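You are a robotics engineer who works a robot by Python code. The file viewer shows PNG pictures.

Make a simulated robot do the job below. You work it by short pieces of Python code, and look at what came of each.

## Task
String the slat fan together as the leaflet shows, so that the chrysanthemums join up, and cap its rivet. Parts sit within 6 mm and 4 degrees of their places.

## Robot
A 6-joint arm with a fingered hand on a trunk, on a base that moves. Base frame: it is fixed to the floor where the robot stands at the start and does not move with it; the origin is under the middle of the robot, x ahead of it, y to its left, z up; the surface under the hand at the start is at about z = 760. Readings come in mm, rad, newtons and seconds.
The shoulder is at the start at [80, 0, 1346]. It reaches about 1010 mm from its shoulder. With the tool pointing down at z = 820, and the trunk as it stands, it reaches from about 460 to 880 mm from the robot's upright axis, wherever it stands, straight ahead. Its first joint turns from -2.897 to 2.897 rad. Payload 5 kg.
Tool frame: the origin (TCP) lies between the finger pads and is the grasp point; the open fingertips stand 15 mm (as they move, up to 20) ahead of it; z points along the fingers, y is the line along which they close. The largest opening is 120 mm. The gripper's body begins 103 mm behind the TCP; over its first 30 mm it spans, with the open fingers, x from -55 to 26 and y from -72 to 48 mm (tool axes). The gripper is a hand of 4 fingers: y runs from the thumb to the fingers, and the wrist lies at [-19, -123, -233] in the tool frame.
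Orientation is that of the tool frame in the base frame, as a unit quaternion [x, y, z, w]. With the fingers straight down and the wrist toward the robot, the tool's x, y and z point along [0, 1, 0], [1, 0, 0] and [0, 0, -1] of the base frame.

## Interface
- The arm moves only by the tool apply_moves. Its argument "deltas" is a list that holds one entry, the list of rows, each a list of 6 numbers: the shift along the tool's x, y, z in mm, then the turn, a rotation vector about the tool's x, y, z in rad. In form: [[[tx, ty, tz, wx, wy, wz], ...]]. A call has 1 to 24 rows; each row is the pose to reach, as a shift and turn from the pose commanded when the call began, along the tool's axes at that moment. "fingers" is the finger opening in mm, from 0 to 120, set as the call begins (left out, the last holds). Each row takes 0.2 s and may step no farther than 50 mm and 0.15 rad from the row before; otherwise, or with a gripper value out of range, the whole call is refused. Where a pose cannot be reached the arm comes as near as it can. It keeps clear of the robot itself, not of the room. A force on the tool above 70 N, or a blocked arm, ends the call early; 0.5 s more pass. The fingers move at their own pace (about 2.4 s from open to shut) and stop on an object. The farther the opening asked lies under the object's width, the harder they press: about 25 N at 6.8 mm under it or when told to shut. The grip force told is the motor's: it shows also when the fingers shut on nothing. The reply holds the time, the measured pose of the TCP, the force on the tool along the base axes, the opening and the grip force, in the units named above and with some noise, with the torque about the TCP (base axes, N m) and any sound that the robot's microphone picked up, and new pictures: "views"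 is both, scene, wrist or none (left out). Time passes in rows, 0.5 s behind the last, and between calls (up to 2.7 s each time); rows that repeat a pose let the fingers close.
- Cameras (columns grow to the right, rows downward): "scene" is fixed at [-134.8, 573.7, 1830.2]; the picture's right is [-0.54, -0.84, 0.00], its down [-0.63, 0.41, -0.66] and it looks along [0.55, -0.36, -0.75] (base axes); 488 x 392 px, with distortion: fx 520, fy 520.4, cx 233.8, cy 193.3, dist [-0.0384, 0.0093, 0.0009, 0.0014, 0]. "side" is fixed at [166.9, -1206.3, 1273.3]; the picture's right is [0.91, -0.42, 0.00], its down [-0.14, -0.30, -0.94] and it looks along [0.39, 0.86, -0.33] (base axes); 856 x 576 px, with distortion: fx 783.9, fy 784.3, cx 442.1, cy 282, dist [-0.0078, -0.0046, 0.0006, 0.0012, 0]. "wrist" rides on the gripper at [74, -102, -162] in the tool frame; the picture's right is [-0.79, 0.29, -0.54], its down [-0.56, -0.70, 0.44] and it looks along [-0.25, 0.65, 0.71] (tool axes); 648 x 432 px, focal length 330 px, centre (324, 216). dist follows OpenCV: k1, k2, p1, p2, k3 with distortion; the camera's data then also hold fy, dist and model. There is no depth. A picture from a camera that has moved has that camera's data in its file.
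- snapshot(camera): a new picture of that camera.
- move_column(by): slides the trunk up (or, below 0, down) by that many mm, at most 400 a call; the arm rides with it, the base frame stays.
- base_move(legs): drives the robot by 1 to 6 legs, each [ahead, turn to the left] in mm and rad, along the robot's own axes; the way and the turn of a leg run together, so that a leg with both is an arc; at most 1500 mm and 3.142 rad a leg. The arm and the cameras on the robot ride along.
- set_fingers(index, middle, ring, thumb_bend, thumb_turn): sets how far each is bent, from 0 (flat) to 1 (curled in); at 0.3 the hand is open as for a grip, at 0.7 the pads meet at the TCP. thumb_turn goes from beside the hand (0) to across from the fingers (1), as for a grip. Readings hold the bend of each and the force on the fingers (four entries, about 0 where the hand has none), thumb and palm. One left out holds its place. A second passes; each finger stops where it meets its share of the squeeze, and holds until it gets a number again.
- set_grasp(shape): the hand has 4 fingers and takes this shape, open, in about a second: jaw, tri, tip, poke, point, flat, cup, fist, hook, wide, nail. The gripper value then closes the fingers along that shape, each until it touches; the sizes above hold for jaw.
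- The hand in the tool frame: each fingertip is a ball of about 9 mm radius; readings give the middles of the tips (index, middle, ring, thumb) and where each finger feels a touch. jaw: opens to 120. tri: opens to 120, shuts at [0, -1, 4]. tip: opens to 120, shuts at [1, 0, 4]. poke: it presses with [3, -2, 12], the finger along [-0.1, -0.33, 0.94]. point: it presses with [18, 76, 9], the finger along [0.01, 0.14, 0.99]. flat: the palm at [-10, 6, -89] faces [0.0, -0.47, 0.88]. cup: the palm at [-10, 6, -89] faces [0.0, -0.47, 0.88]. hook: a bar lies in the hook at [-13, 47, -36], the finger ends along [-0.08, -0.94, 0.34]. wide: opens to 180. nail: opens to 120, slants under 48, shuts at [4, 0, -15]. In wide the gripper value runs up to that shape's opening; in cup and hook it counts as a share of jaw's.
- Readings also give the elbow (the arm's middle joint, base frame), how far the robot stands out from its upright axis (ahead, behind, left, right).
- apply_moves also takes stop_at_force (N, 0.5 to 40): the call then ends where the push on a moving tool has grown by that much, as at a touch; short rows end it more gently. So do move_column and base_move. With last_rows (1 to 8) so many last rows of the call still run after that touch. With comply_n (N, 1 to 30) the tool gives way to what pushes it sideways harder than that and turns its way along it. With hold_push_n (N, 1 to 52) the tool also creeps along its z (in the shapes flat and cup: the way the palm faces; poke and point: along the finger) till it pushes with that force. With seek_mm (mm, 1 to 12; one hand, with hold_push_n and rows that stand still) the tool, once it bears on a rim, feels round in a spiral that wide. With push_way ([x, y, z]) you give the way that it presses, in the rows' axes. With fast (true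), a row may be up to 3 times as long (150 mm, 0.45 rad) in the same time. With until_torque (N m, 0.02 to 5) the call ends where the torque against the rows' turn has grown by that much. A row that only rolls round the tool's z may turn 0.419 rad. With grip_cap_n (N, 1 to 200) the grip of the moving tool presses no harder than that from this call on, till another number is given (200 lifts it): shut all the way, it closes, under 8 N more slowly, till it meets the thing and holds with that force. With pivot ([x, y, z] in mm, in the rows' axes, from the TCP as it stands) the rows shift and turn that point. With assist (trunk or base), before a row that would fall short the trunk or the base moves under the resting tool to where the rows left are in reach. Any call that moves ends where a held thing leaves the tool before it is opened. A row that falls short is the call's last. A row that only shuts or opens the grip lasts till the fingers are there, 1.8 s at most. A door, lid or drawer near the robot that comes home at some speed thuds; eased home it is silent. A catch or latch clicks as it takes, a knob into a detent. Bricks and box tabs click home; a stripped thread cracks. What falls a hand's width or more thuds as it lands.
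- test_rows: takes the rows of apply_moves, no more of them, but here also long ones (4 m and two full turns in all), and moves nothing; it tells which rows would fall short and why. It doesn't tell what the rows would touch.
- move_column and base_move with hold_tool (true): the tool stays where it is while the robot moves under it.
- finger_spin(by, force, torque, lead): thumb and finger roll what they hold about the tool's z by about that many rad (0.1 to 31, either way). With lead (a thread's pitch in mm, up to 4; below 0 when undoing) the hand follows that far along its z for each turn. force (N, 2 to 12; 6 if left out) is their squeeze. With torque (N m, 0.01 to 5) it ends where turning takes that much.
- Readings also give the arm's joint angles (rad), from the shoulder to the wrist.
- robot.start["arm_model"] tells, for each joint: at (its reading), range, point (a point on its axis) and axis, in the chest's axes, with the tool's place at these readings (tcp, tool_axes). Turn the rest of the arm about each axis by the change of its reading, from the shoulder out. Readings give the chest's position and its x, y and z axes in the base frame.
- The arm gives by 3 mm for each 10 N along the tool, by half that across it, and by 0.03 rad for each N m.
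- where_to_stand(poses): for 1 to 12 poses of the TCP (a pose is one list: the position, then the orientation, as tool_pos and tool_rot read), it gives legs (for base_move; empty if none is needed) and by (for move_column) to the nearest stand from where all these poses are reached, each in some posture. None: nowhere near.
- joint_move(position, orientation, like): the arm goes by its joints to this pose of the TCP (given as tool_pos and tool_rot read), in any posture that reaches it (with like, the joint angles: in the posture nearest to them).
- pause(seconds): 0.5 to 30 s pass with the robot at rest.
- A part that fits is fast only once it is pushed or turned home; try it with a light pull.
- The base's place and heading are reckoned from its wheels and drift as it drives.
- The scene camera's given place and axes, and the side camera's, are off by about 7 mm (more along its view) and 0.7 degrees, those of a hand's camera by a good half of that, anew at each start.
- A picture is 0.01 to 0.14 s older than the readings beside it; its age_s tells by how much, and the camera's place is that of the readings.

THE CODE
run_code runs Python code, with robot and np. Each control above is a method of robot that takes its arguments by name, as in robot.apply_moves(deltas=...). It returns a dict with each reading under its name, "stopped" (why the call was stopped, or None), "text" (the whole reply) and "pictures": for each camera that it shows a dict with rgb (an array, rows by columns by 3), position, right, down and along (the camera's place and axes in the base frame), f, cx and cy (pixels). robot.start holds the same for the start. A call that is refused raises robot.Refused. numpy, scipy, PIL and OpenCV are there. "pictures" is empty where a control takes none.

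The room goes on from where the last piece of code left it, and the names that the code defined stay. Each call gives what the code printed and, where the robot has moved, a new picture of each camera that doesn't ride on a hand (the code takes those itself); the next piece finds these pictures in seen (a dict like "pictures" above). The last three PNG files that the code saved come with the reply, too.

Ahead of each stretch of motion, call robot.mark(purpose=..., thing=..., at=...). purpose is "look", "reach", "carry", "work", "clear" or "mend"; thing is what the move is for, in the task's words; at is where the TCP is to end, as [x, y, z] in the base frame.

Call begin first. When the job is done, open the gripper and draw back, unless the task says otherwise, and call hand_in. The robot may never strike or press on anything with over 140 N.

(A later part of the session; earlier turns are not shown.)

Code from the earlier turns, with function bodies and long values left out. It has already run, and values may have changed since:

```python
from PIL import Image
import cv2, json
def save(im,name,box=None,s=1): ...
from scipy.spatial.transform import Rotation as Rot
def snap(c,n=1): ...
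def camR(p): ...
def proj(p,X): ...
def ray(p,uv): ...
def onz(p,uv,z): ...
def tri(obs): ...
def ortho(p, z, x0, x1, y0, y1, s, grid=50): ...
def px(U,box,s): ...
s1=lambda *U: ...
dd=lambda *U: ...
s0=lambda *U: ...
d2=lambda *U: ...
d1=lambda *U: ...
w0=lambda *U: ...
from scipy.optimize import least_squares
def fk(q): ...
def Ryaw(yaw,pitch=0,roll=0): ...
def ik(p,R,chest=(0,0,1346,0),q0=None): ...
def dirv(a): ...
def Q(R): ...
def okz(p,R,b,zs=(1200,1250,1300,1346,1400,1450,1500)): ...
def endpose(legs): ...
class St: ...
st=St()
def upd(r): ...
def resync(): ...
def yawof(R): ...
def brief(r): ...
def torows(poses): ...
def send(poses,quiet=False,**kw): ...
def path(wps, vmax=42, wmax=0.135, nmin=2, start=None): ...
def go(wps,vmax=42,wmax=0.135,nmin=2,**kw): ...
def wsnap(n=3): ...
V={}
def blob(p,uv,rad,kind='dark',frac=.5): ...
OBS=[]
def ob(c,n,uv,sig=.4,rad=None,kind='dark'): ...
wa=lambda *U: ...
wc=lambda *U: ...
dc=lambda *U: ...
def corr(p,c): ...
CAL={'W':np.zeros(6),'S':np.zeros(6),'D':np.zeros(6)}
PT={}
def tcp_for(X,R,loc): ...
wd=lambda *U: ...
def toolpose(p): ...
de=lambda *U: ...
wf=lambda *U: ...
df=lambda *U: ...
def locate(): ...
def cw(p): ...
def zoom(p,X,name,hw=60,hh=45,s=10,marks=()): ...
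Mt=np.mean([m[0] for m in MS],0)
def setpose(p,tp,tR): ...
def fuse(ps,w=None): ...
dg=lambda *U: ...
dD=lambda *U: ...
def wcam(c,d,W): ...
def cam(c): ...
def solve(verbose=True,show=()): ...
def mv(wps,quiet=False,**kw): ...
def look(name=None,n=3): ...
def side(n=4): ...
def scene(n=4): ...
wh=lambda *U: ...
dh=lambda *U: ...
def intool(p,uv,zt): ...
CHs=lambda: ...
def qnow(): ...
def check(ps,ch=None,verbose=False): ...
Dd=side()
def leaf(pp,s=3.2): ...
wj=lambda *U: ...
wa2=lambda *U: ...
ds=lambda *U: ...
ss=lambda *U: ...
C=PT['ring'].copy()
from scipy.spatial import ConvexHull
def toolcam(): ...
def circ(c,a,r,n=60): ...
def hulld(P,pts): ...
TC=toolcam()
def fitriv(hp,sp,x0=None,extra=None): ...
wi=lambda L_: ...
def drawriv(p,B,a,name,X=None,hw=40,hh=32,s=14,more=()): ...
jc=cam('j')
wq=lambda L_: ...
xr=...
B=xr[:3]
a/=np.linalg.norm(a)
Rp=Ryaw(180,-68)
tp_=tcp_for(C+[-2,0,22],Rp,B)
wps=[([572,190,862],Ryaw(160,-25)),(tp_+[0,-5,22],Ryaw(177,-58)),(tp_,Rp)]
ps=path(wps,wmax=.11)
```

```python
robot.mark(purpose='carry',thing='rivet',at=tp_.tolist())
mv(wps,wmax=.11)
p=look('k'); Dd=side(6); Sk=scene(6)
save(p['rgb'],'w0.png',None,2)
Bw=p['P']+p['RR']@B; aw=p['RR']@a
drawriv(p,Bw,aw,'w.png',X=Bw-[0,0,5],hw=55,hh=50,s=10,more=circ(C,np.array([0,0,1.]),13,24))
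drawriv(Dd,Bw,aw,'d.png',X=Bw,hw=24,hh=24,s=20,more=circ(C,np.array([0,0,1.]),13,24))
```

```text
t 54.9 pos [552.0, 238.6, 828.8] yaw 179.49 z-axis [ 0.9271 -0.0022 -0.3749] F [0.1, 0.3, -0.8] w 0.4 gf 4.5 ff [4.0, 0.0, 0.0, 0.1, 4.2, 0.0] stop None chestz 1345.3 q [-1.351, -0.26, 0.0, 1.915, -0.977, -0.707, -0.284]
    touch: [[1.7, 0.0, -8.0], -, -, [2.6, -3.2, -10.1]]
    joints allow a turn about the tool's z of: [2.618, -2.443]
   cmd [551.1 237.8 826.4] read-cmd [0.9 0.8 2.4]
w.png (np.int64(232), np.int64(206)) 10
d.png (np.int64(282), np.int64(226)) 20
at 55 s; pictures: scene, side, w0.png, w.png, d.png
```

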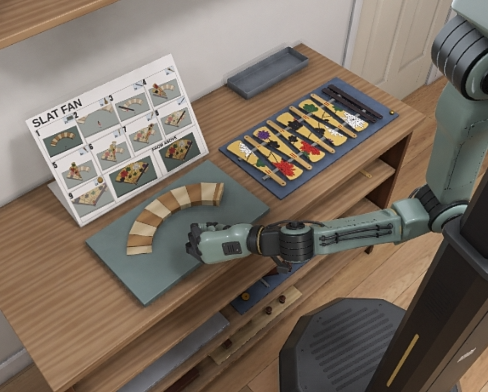

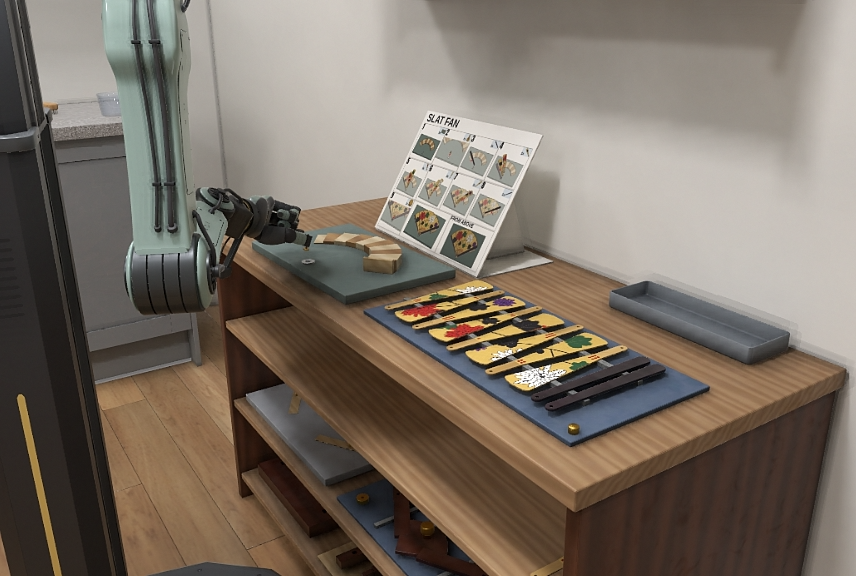

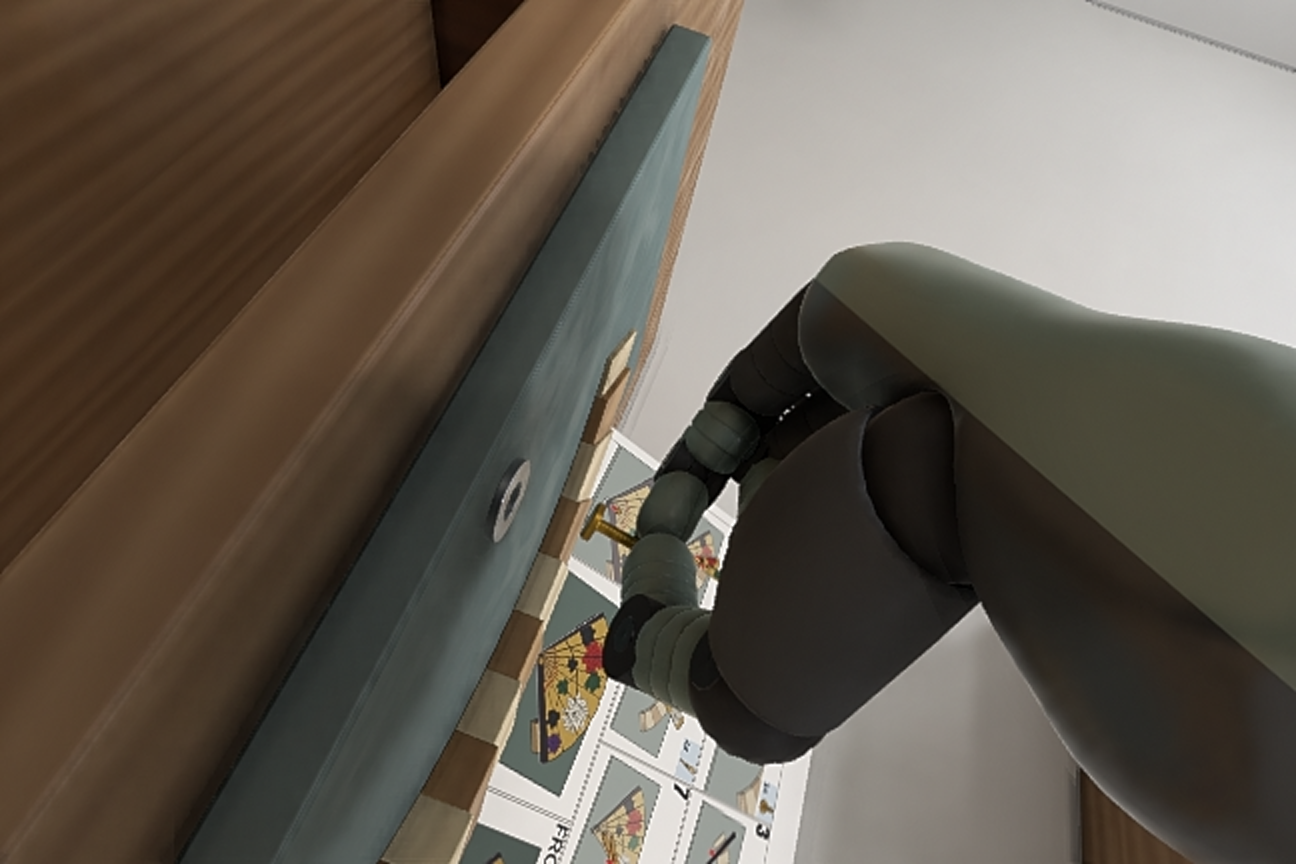

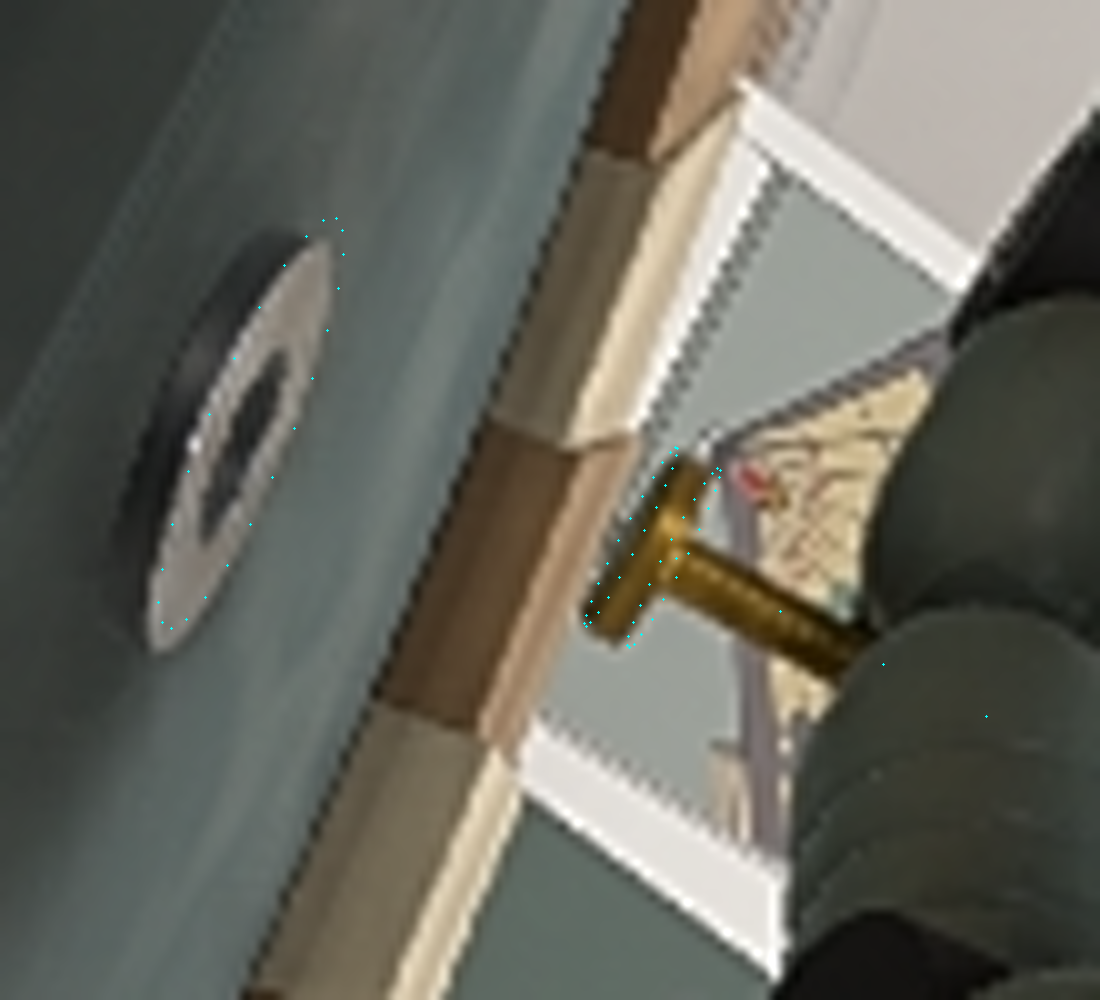

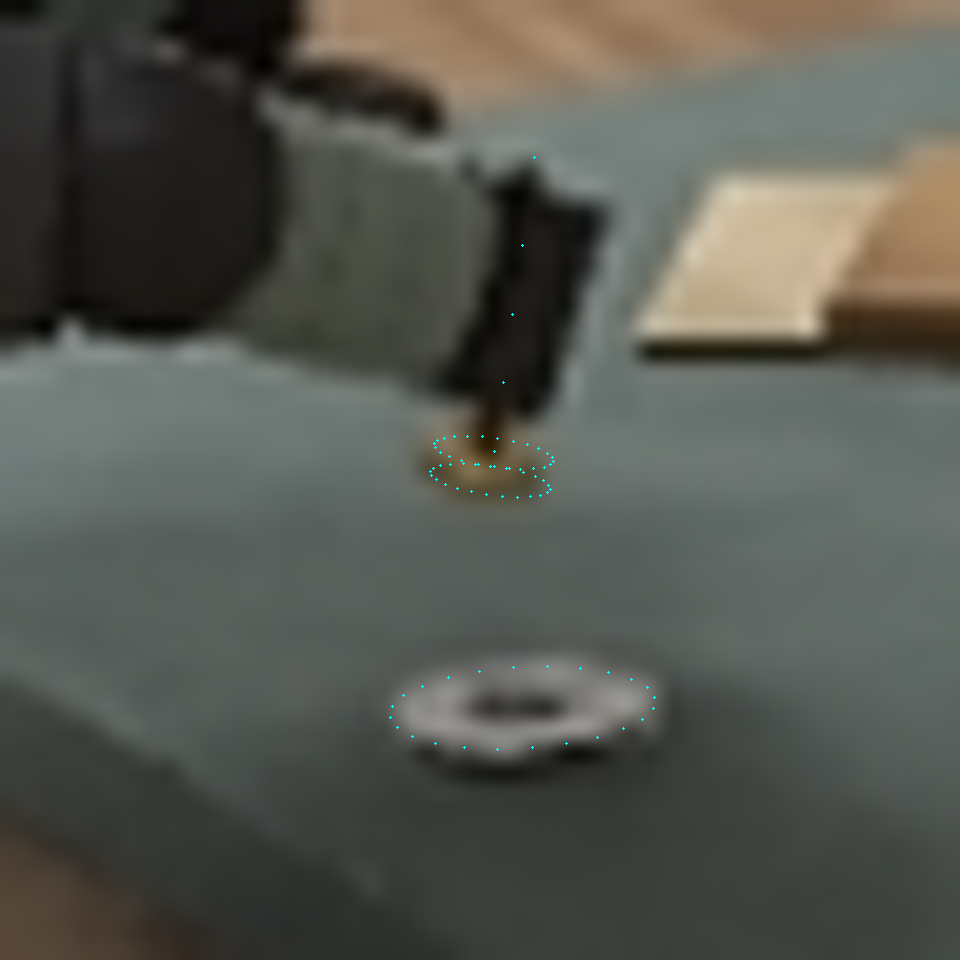

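```python
wk=lambda *U:px(U,(232,206),10); dk=lambda *U:px(U,(282,226),20)
OBS[:]=[o for o in OBS if not(o[0]=='D' and o[1]=='ring')]
ob('k','ring',wk(242,446),.25); ob('D','ring',dk(524,705),.2)
for n,u in dict(si2=(655,163),si3=(580,451),si4=(500,748),so2=(738,90),so3=(640,432)).items(): ob('k',n,wk(*u),.6)
ob('k','si0',w0(604,372),1.2); ob('k','so0',w0(637,331),1.0); ob('k','bNL',w0(711,37),.8)
ob('k','Hk',wk(649,547),.25); ob('D','Hk',dk(486,466),.2)
solve(False,show=('ring','Hk','si2','si3','si4','si0','so0','bNL'))
C=PT['ring'].copy(); kc=cam('k'); print(PT['Hk']-C, kc['RR'].T@(PT['Hk']-kc['P']), kc['P']-st.cp)
wk2=lambda L_:np.array([wk(*u) for u in L_])
xr=fitriv(wk2([(679,450),(700,459),(716,472),(700,520),(640,612),(619,646),(598,637),(583,620),(605,570),(645,500)]),wk2([(700,545),(780,582),(855,620),(675,592),(750,632),(825,671)]))
B=xr[:3]; a=np.array([-1,xr[3],xr[4]]); a/=np.linalg.norm(a); print(np.degrees(np.arctan(xr[3:5])),kc['RR']@a,B+1.4*a)
```

```text
cost 64.7 n 268
{'W': array([ 1.7, -0.1, -4.1,  4.2,  1.9, -2.4]), 'S': array([ 6. , -9.3,  5.5,  7.8,  8.6,  2.6]), 'D': array([-4.1,  3. , -8.7,  9.9, -3.9, -4.3])} sdW [0.6 0.6 0.6 2.  1.7 1.5]
{'a': [0.2, -0.8, -0.4, -0.6, -0.1, 0.4], 'b': [-0.3, 0.2, -0.1, 0.2, 0.6, 0.2], 'c': [0.3, -0.4, -0.2, -0.4, 0.1, 0.4], 'd': [-0.2, 0.1, 1.3, 0.5, -0.4, 0.7], 'e': [-0.4, 0.0, 0.0, 0.0, 0.1, -0.1], 'f': [0.5, -0.2, -0.1, -0.2, -0.1, -1.3], 'g': [-0.1, 0.3, -0.1, 0.3, -0.0, -0.3], 'h': [-0.0, -0.0, -0.0, 0.0, -0.1, 0.3], 'j': [0.3, -0.2, -0.2, -0.3, 0.2, 0.1], 'k': [-0.1, 0.3, 0.0, 0.6, -0.2, 0.4]}
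Hk [538.  239.  808.5] [0.8 0.8 0.6] [('k', [-0.1, -0.0]), ('D', [-0.0, -0.2])]
bNL [469.9 430.3 779.5] [0.8 1.4 0.8] [('S', [-0.4, -0.2]), ('D', [0.1, -0.0]), ('j', [-0.5, -0.1]), ('k', [-0.5, 0.7])]
ring [539.6 236.6 783.8] [0.6 0.6 0.6] [('j', [0.1, 0.0]), ('S', [0.2, 0.1]), ('k', [0.0, -0.0]), ('D', [-0.1, 0.1])]
si0 [585.6 352.5 783.7] [0.9 1.2 0.9] [('j', [0.1, 0.3]), ('S', [0.3, 0.6]), ('D', [0.6, -0.1]), ('k', [4.2, -5.4])]
si2 [623.6 332.  788.3] [0.9 1.  0.8] [('j', [-0.1, 0.0]), ('S', [-0.6, 0.5]), ('D', [-0.2, -0.2]), ('k', [0.2, 0.6])]
si3 [643.  310.3 790.8] [0.9 1.  0.8] [('j', [-0.0, -0.3]), ('S', [0.2, -0.1]), ('D', [-0.4, 0.1]), ('k', [-0.2, 0.6])]
si4 [656.1 285.1 793.8] [0.9 0.9 0.8] [('j', [0.2, 0.0]), ('S', [0.2, -0.4]), ('D', [-0.4, -0.2]), ('k', [-0.4, -0.3])]
so0 [610.  407.3 783.7] [1.  1.4 0.9] [('j', [0.1, -0.0]), ('S', [0.5, -0.4]), ('D', [0.1, 0.1]), ('k', [0.3, -1.1])]
[-1.57651089  2.44703067 24.75702845] [23.03735687 -0.04099411 -5.14029209] [0.345768   1.22939652 1.53905278]
[24.65  0.21 -4.35 -0.04 -0.23  5.98  2.76  1.69] [0.2  0.52 0.83 0.02 0.03 0.08 0.3  0.06] 8.1
[ -2.32703936 -12.95230202] [ 0.15698477 -0.04191711  0.98671107] [23.28428075  0.15311725 -4.6623259 ]
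at 55 s; pictures: none, as the robot has not moved
```

```python
tg=st.cp+[1.4,-2.4,-21]
robot.mark(purpose='carry',thing='rivet',at=tg.tolist())
mv([(tg,st.cR)],vmax=8)
p=look('l'); Dd=side(8)
Bw=p['P']+p['RR']@B; aw=p['RR']@a
zoom(p,Bw,'w.png',32,32,16); zoom(Dd,C+[0,0,5],'d.png',16,16,30);
```

```text
t 56.2 pos [553.6, 236.6, 806.0] yaw 179.92 z-axis [ 0.926  -0.0028 -0.3774] F [0.0, 1.2, -0.5] w 0.4 gf 5.0 ff [4.1, 0.1, 0.0, 0.0, 4.3, 0.1] stop None chestz 1345.3 q [-1.342, -0.262, 0.0, 1.854, -1.037, -0.665, -0.206]
    touch: [[1.5, 0.1, -7.8], -, -, [1.9, -2.8, -10.4]]
    joints allow a turn about the tool's z of: [2.618, -3.142]
   cmd [552.5 235.4 805.4] read-cmd [1.1 1.2 0.6]
w.png box (262, 227) s 16
d.png box (292, 242) s 30
at 56 s; pictures: scene, side, w.png, d.png
```

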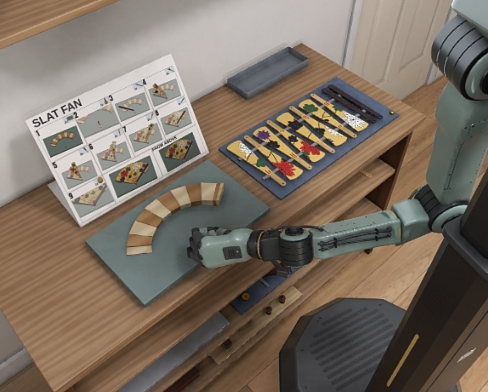

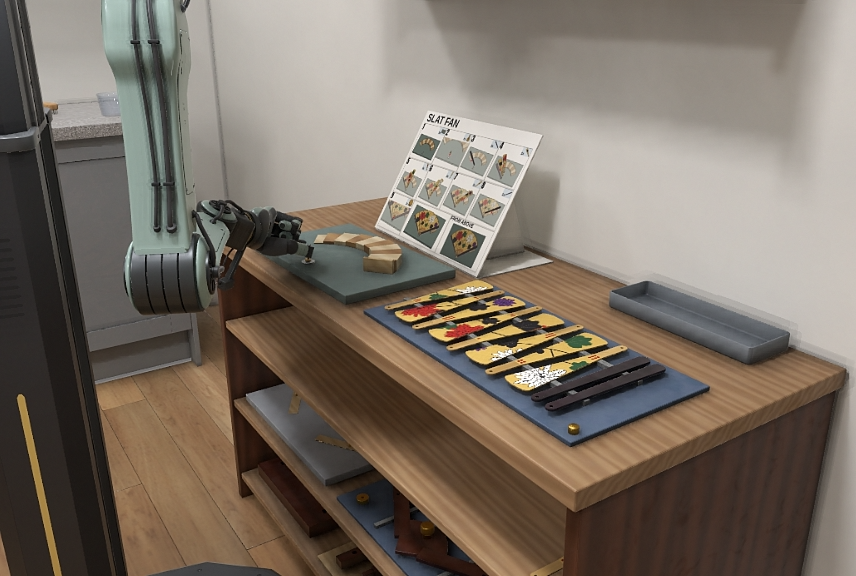

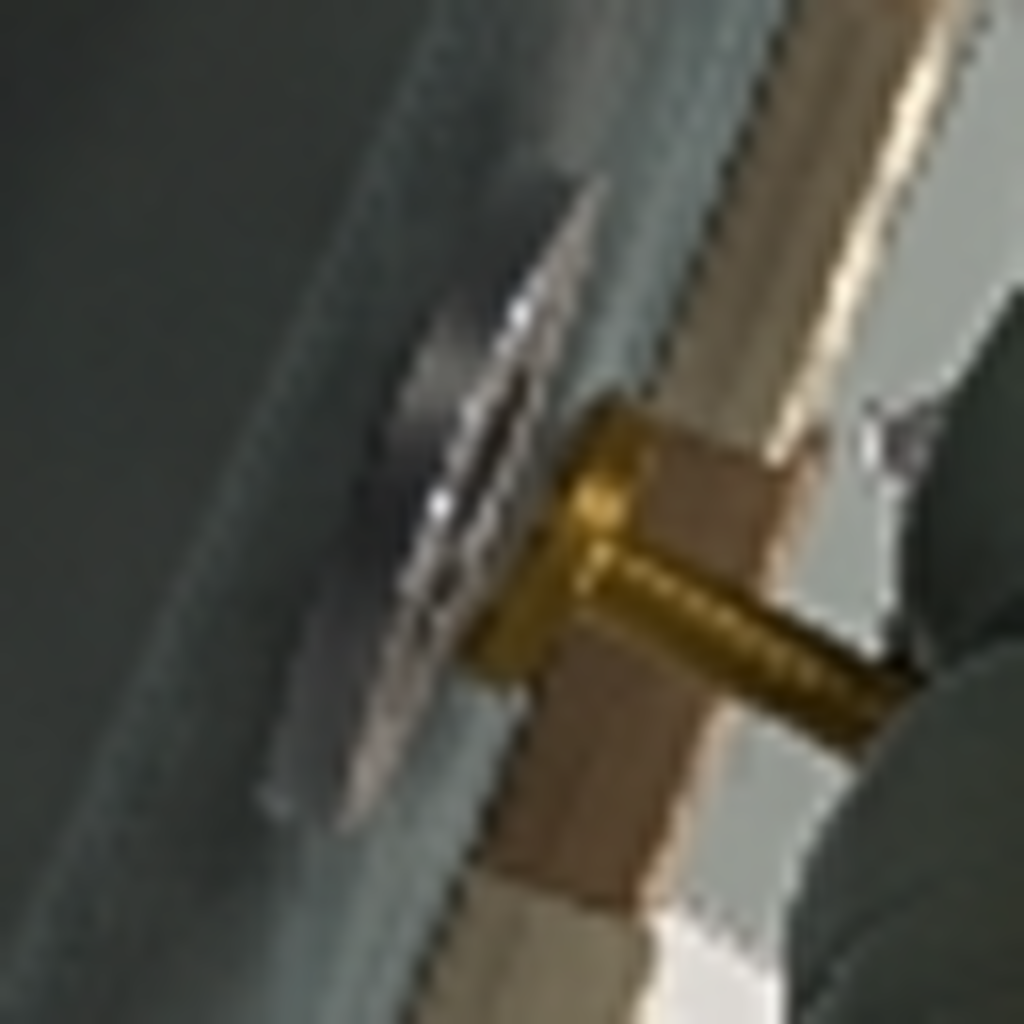

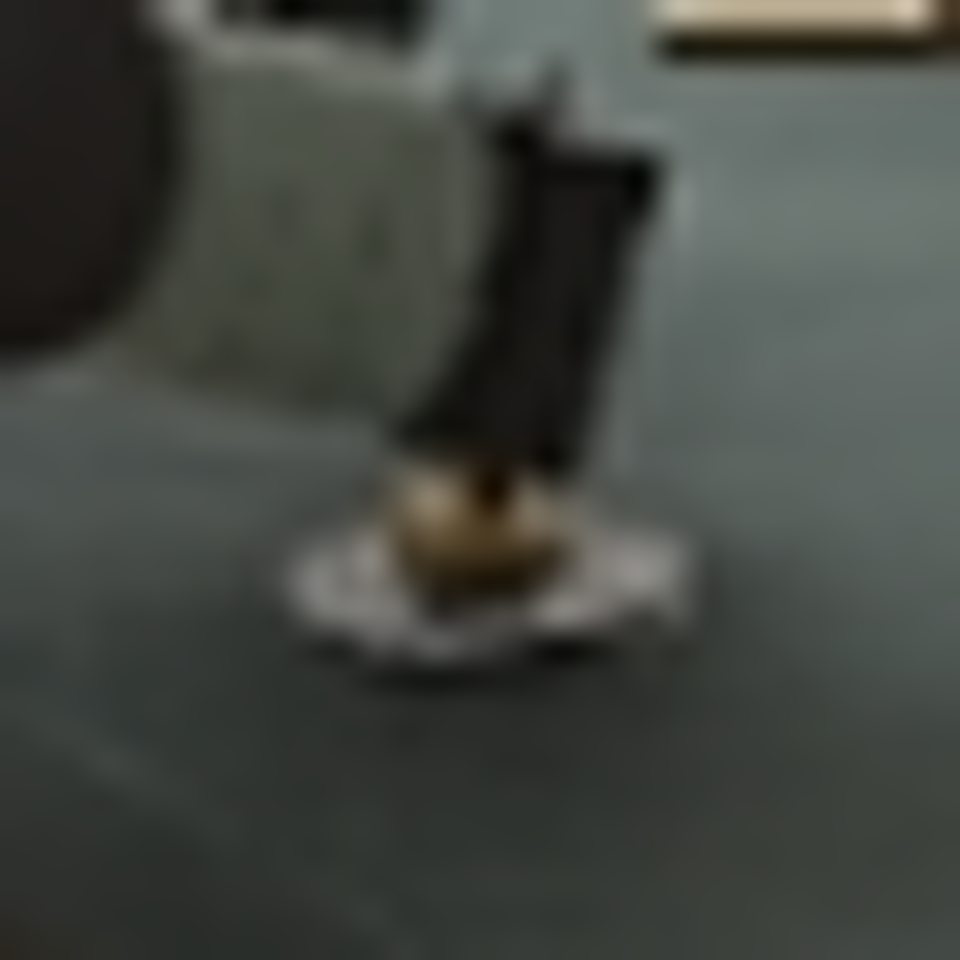

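```python
tg=st.cp+[0,0.1,-4.5]
robot.mark(purpose='carry',thing='rivet',at=tg.tolist())
send([(st.cp+(tg-st.cp)*t,st.cR) for t in (.25,.5,.75,1,1)])
p=look('m'); Dd=side(8)
zoom(p,p['P']+p['RR']@B,'w.png',32,32,16); zoom(Dd,C+[0,0,5],'d.png',16,16,30);
```

```text
t 57.3 pos [553.1, 236.0, 801.5] yaw 179.50 z-axis [ 0.926  -0.0022 -0.3774] F [0.4, -1.0, 1.1] w 0.4 gf 4.6 ff [4.3, 0.0, 0.0, 0.0, 4.4, 0.1] stop None chestz 1345.3 q [-1.342, -0.26, 0.0, 1.841, -1.045, -0.66, -0.192]
    touch: [[3.4, 0.5, -8.0], -, -, [2.4, -2.2, -9.7]]
    joints allow a turn about the tool's z of: [2.618, -3.142]
w.png box (262, 227) s 16
d.png box (292, 242) s 30
at 57 s; pictures: scene, side, w.png, d.png
```

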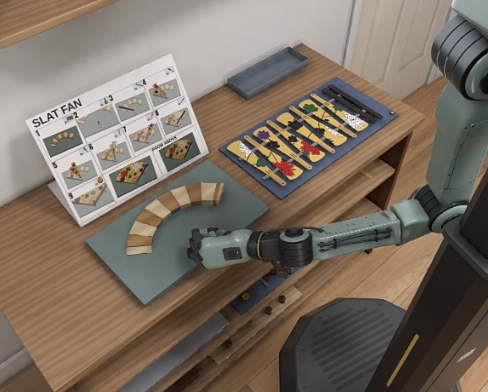

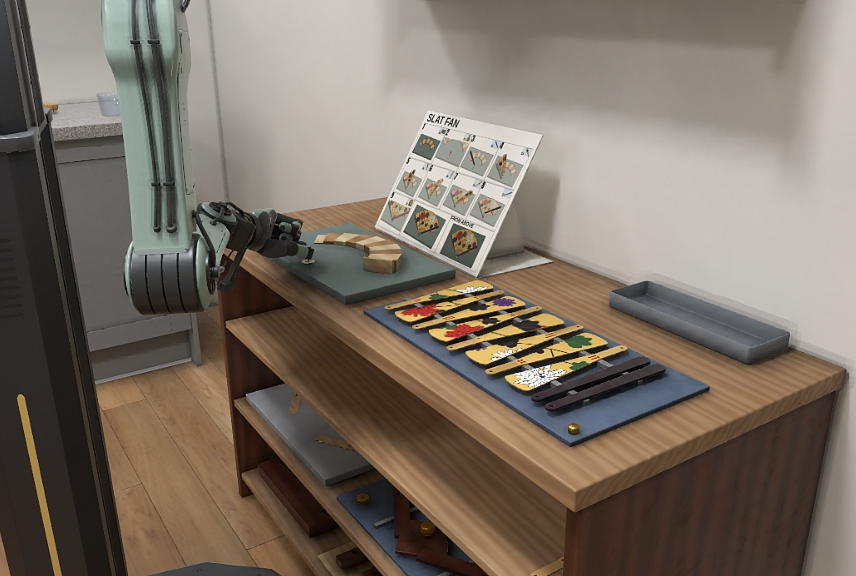

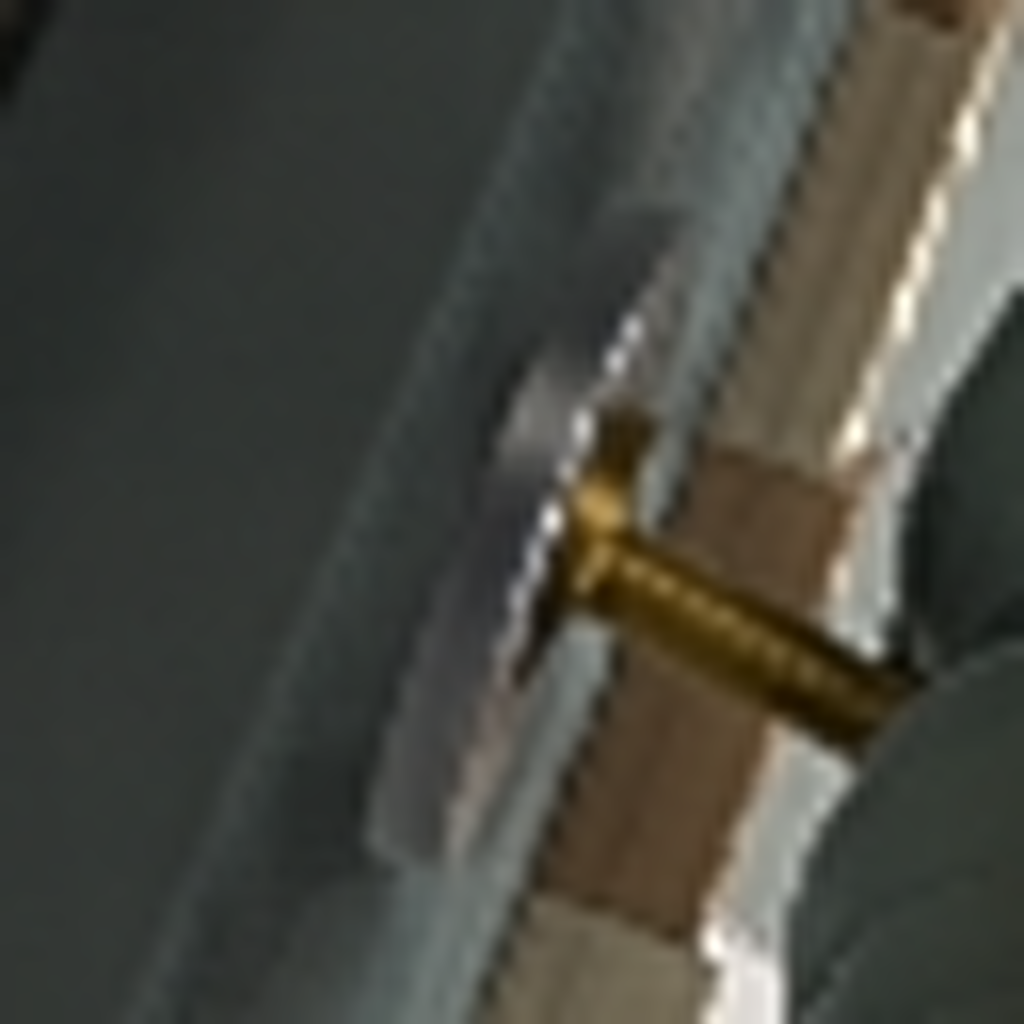

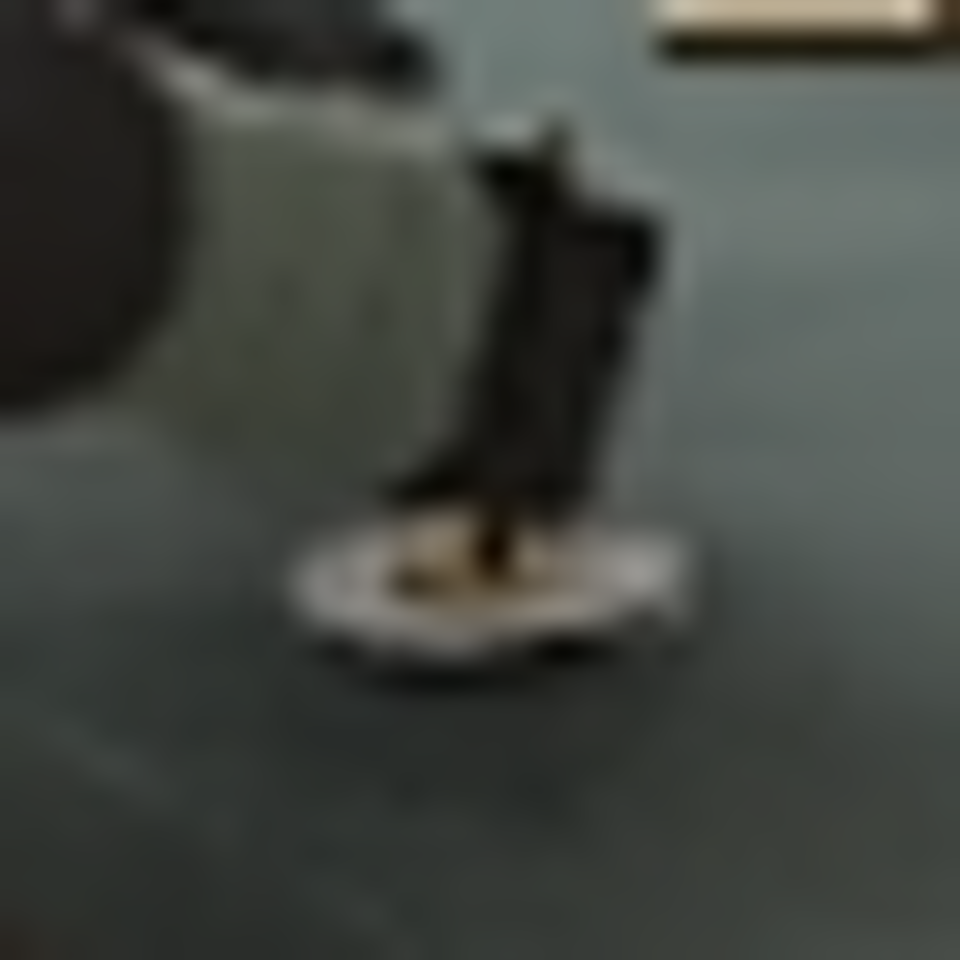

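```python
Hc=st.cp+st.cR@(B+1.4*a)
ps=[]
for t in (.2,.45,.7,.9,1,1):
    R=Rot.from_rotvec(np.radians([-2.4*t,-9*t,0])).as_matrix()@st.cR
    ps.append((Hc+[0,0,-1.6*t]-R@(B+1.4*a),R))
print(ps[-1][1]@a); check(ps)
robot.mark(purpose='work',thing='rivet',at=ps[-1][0].tolist())
send(ps)
p=look('n'); Dd=side(8)
zoom(p,p['P']+p['RR']@B,'w.png',32,32,16); zoom(Dd,C+[0,0,15],'d.png',60,40,10);
```

```text
[7.47430219e-04 2.13104310e-03 9.99997450e-01]
max err 0.0 qmin [-1.41 -0.26  1.75 -1.34 -0.69 -0.16] qmax [-1.36 -0.25  1.82 -1.11 -0.66 -0.03]
t 58.7 pos [550.8, 237.5, 803.5] yaw -171.48 z-axis [ 0.9734 -0.0111 -0.2287] F [1.0, 0.8, 2.7] w 0.4 gf 5.6 ff [4.1, 0.0, 0.1, 0.0, 4.9, 0.0] stop None chestz 1345.3 q [-1.408, -0.251, 0.0, 1.751, -1.333, -0.696, -0.028]
    touch: [[2.5, 0.3, -8.1], -, -, [2.3, -2.7, -9.1]]
    joints allow a turn about the tool's z of: [2.269, -3.142]
w.png box (262, 227) s 16
d.png box (247, 214) s 10
at 59 s; pictures: scene, side, w.png, d.png
```

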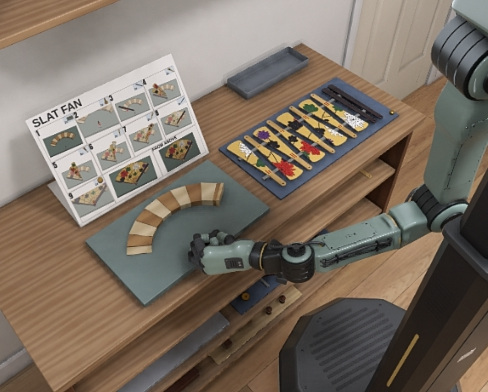

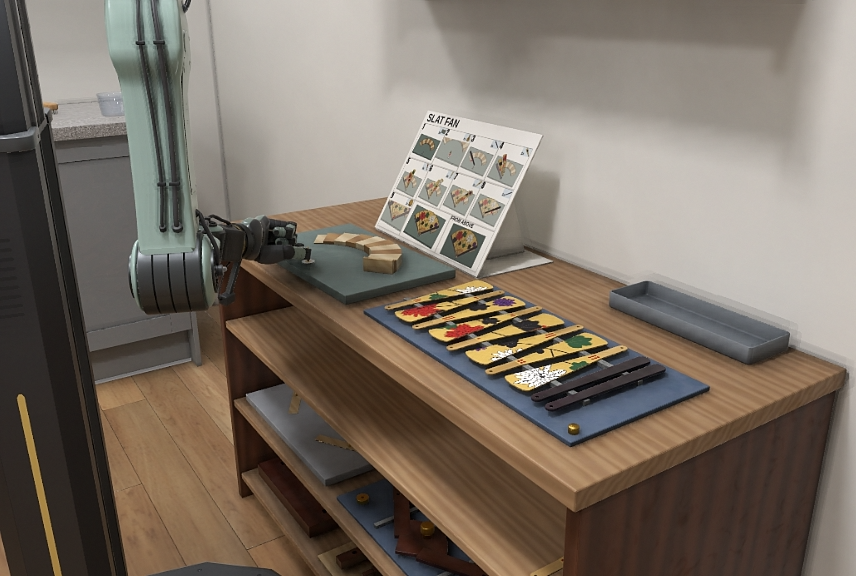

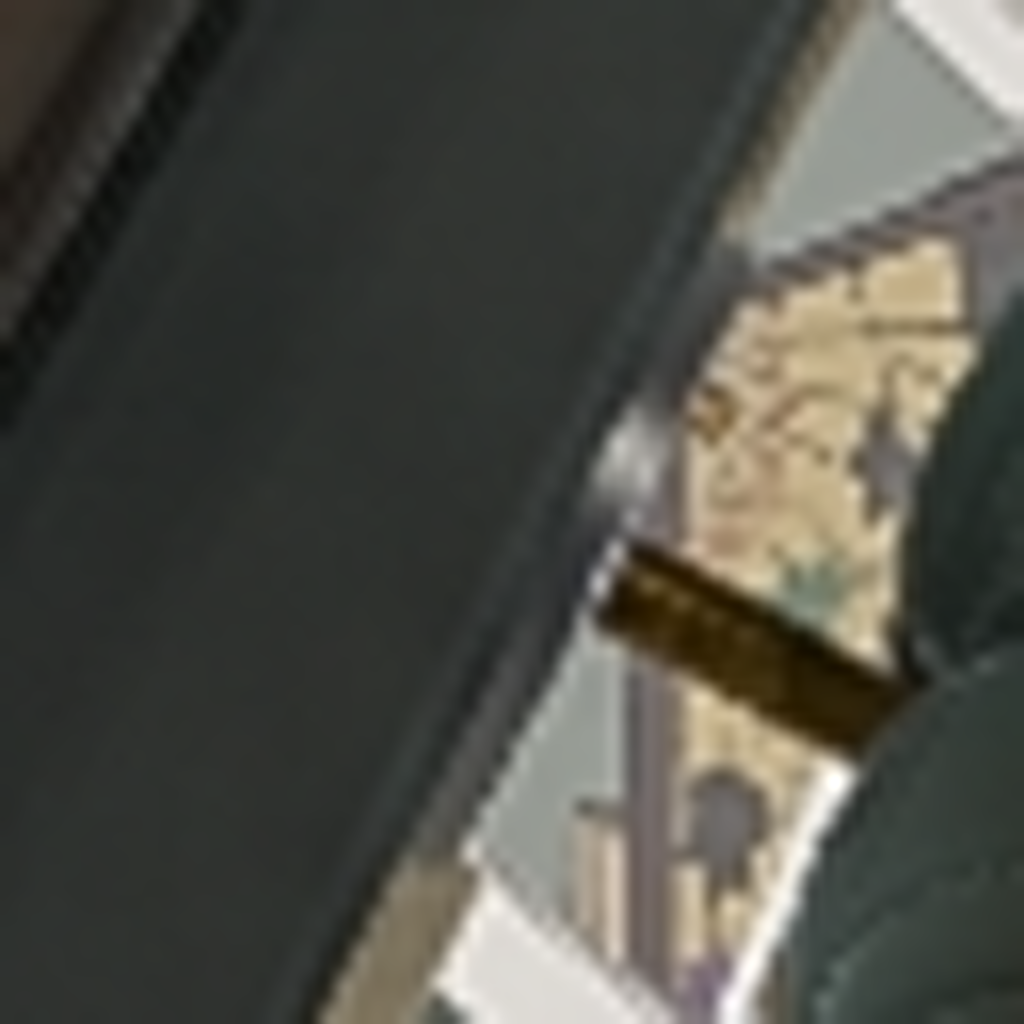

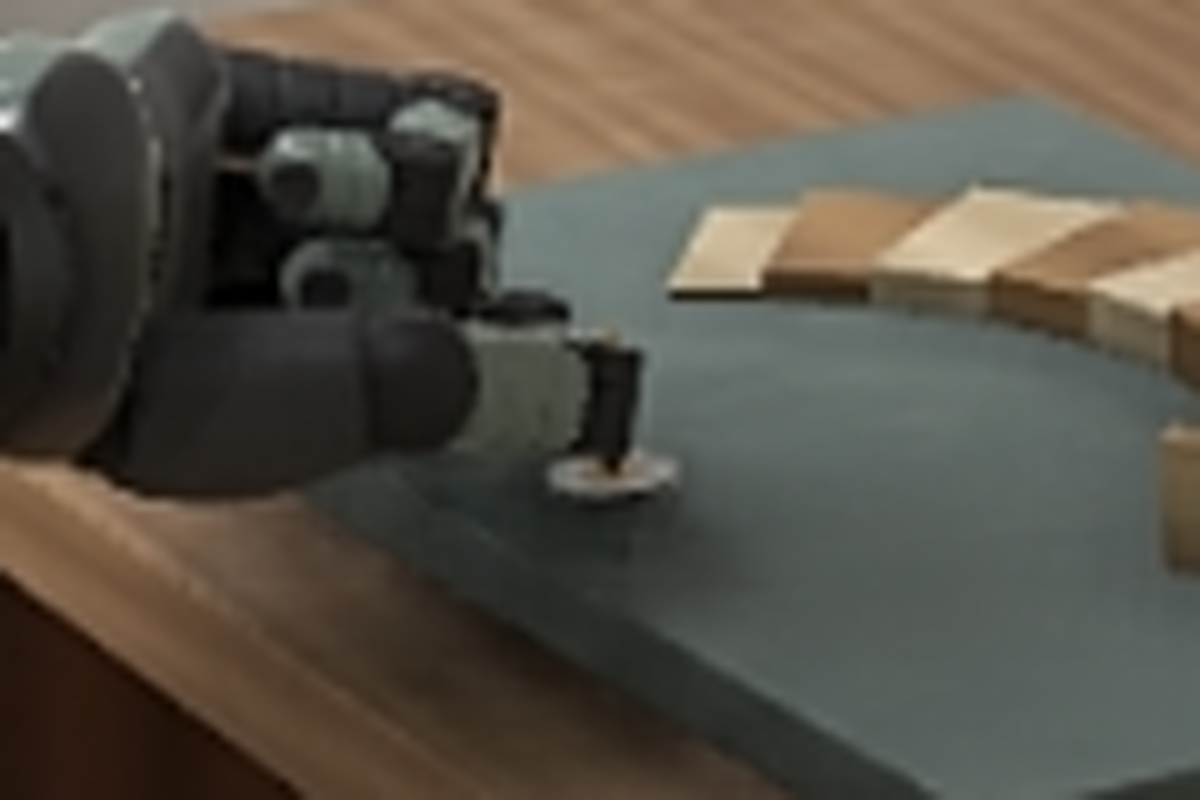

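```python
robot.mark(purpose='work',thing='rivet',at=(st.cp+[0,0,-2]).tolist())
send([(st.cp+[0,0,-z],st.cR) for z in (1,2,2,2)])
p=look(); 
zoom(p,p['P']+p['RR']@B,'w.png',32,32,12)
```

```text
t 59.5 pos [549.2, 237.0, 802.6] yaw -171.82 z-axis [ 0.9737 -0.0123 -0.2275] F [-2.1, 0.3, 6.7] w 0.4 gf 4.9 ff [6.0, 0.0, 0.0, 0.1, 5.6, 0.1] stop None chestz 1346.6 q [-1.41, -0.25, 0.0, 1.747, -1.335, -0.696, -0.023]
    mean force: [-0.44, 0.23, 5.43]
    touch: [[2.3, -0.2, -8.1], -, -, [1.7, -3.0, -8.9]]
    joints allow a turn about the tool's z of: [2.269, -3.665]
    heard: snap
w.png box (262, 227) s 12
at 60 s; pictures: scene, side, w.png
```

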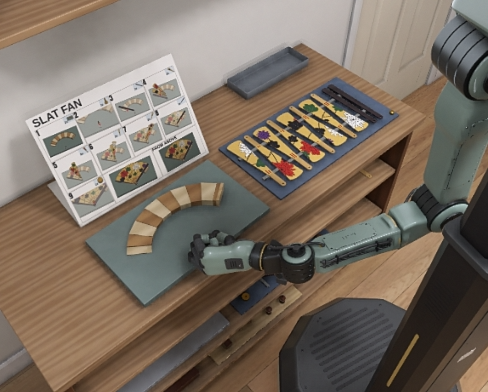

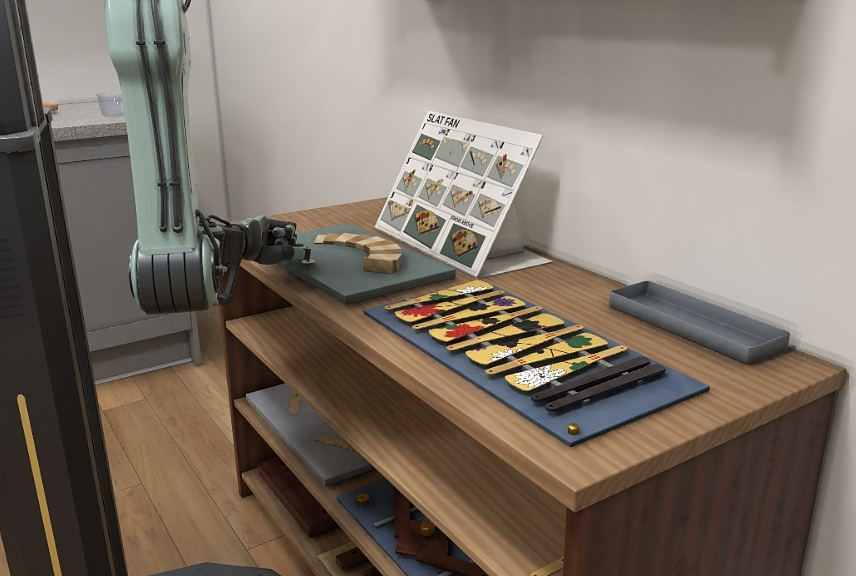

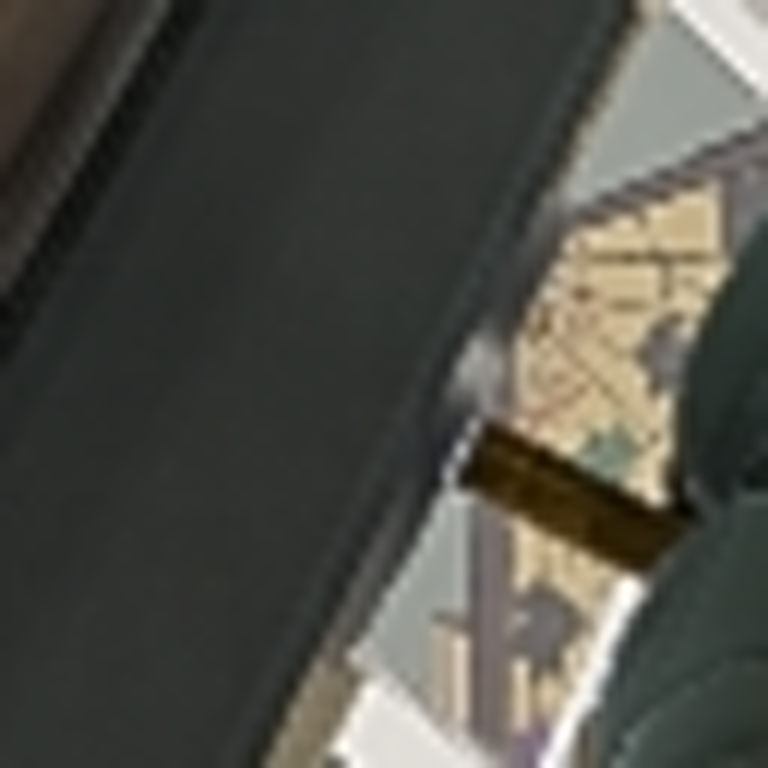

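```python
PARTS={'g1':('g1',8.9),'g2':('g2',8.9),1:('h1',9),2:('h2',189),3:('h3',189),4:('h4',9),5:('h5',9),6:('h6',189),7:('h7',189),8:('h8',9)}
ANG={'g1':64.2,'g2':-41.8}; ANG.update({k:11.3+45.5-13*(k-1) for k in range(1,9)})
def feas(p,R,zs=range(1240,1561,20)):
    out=[]
    for z in zs:
        q,e=ik(p,R,(183.3,-142.9,z,-0.0715),q0=np.array([0,.5,1.2,0,-1.5,np.clip(np.radians(90-((yawof(R)+90)%360-90)),-2.5,2.5)]))
        if e<0.3 and q[2]>0.3 and abs(q[4])<1.99: out.append(z)
    return (out[0],out[-1]) if out else None
for k in ['g1','g2',1,2,3,4,5,6,7,8]:
    h,az=PARTS[k]; r_=104 if isinstance(k,str) else 112
    P_=PT[h]+r_*dirv(az); P_[2]=772
    Q_=C+r_*dirv(ANG[k]); Q_[2]=777+(0 if k=='g1' else 20 if k=='g2' else 2+2*k)
    print(k,'pick',feas(P_,Ryaw(az+180)),feas(P_+[0,0,25],Ryaw(az+180)),'place',feas(Q_,Ryaw(ANG[k]+180)),feas(np.r_[Q_[:2],815],Ryaw(ANG[k]+180)))
```

```text
g1 pick (1320, 1340) (1340, 1380) place (1260, 1420) (1300, 1460)
g2 pick (1280, 1300) (1320, 1340) place (1240, 1560) (1240, 1560)
1 pick (1360, 1500) (1380, 1540) place (1240, 1420) (1260, 1460)
2 pick (1340, 1560) (1360, 1560) place (1240, 1460) (1240, 1500)
3 pick (1280, 1560) (1300, 1560) place (1240, 1500) (1240, 1520)
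4 pick (1360, 1440) (1380, 1460) place (1240, 1540) (1240, 1560)
5 pick (1300, 1560) (1320, 1560) place (1240, 1560) (1240, 1560)
6 pick (1240, 1560) (1240, 1560) place (1240, 1560) (1240, 1560)
7 pick (1240, 1560) (1240, 1560) place (1240, 1560) (1240, 1560)
8 pick (1340, 1540) (1360, 1560) place (1240, 1560) (1240, 1560)
at 60 s; pictures: none, as the robot has not moved
```

```python
robot.mark(purpose='clear',thing='rivet',at=(st.cp+[0,0,1.5]).tolist())
send([(st.cp+[0,0,1.5],st.cR)]*3,fingers=24)
print(st.r['fingertips'])
p=look('o'); 
zoom(p,C+[0,0,15],'w.png',45,40,13,[C,C+[0,0,29]])
wps=[(st.cp+[-3,0,32],Ryaw(182,-72)),(np.array([590,165,862.]),Ryaw(172,-20))]
o=check(path(wps))
```

```text
t 60.6 pos [550.1, 236.9, 800.7] yaw -171.24 z-axis [ 0.9731 -0.0127 -0.2302] F [-0.1, 0.6, 0.0] w 13.6 gf 0.0 ff [0.0, 0.0, 0.0, 0.0, 0.1, 0.0] stop None chestz 1346.6 q [-1.407, -0.251, 0.0, 1.751, -1.333, -0.695, -0.028]
    mean force: [-0.9, 0.28, 0.46]
    joints allow a turn about the tool's z of: [2.269, -3.316]
[[4.7, 15.8, -15.3], [-11.8, -3.6, -63.8], [-32.0, -6.5, -73.3], [3.2, -17.3, -16.6]]
w.png box (280, 235) s 13
max err 0.0 qmin [-1.4  -0.28  1.82 -1.24 -1.44 -0.82] qmax [-0.75 -0.07  2.22  0.22 -0.68 -0.11]
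at 61 s; pictures: scene, side, w.png
```

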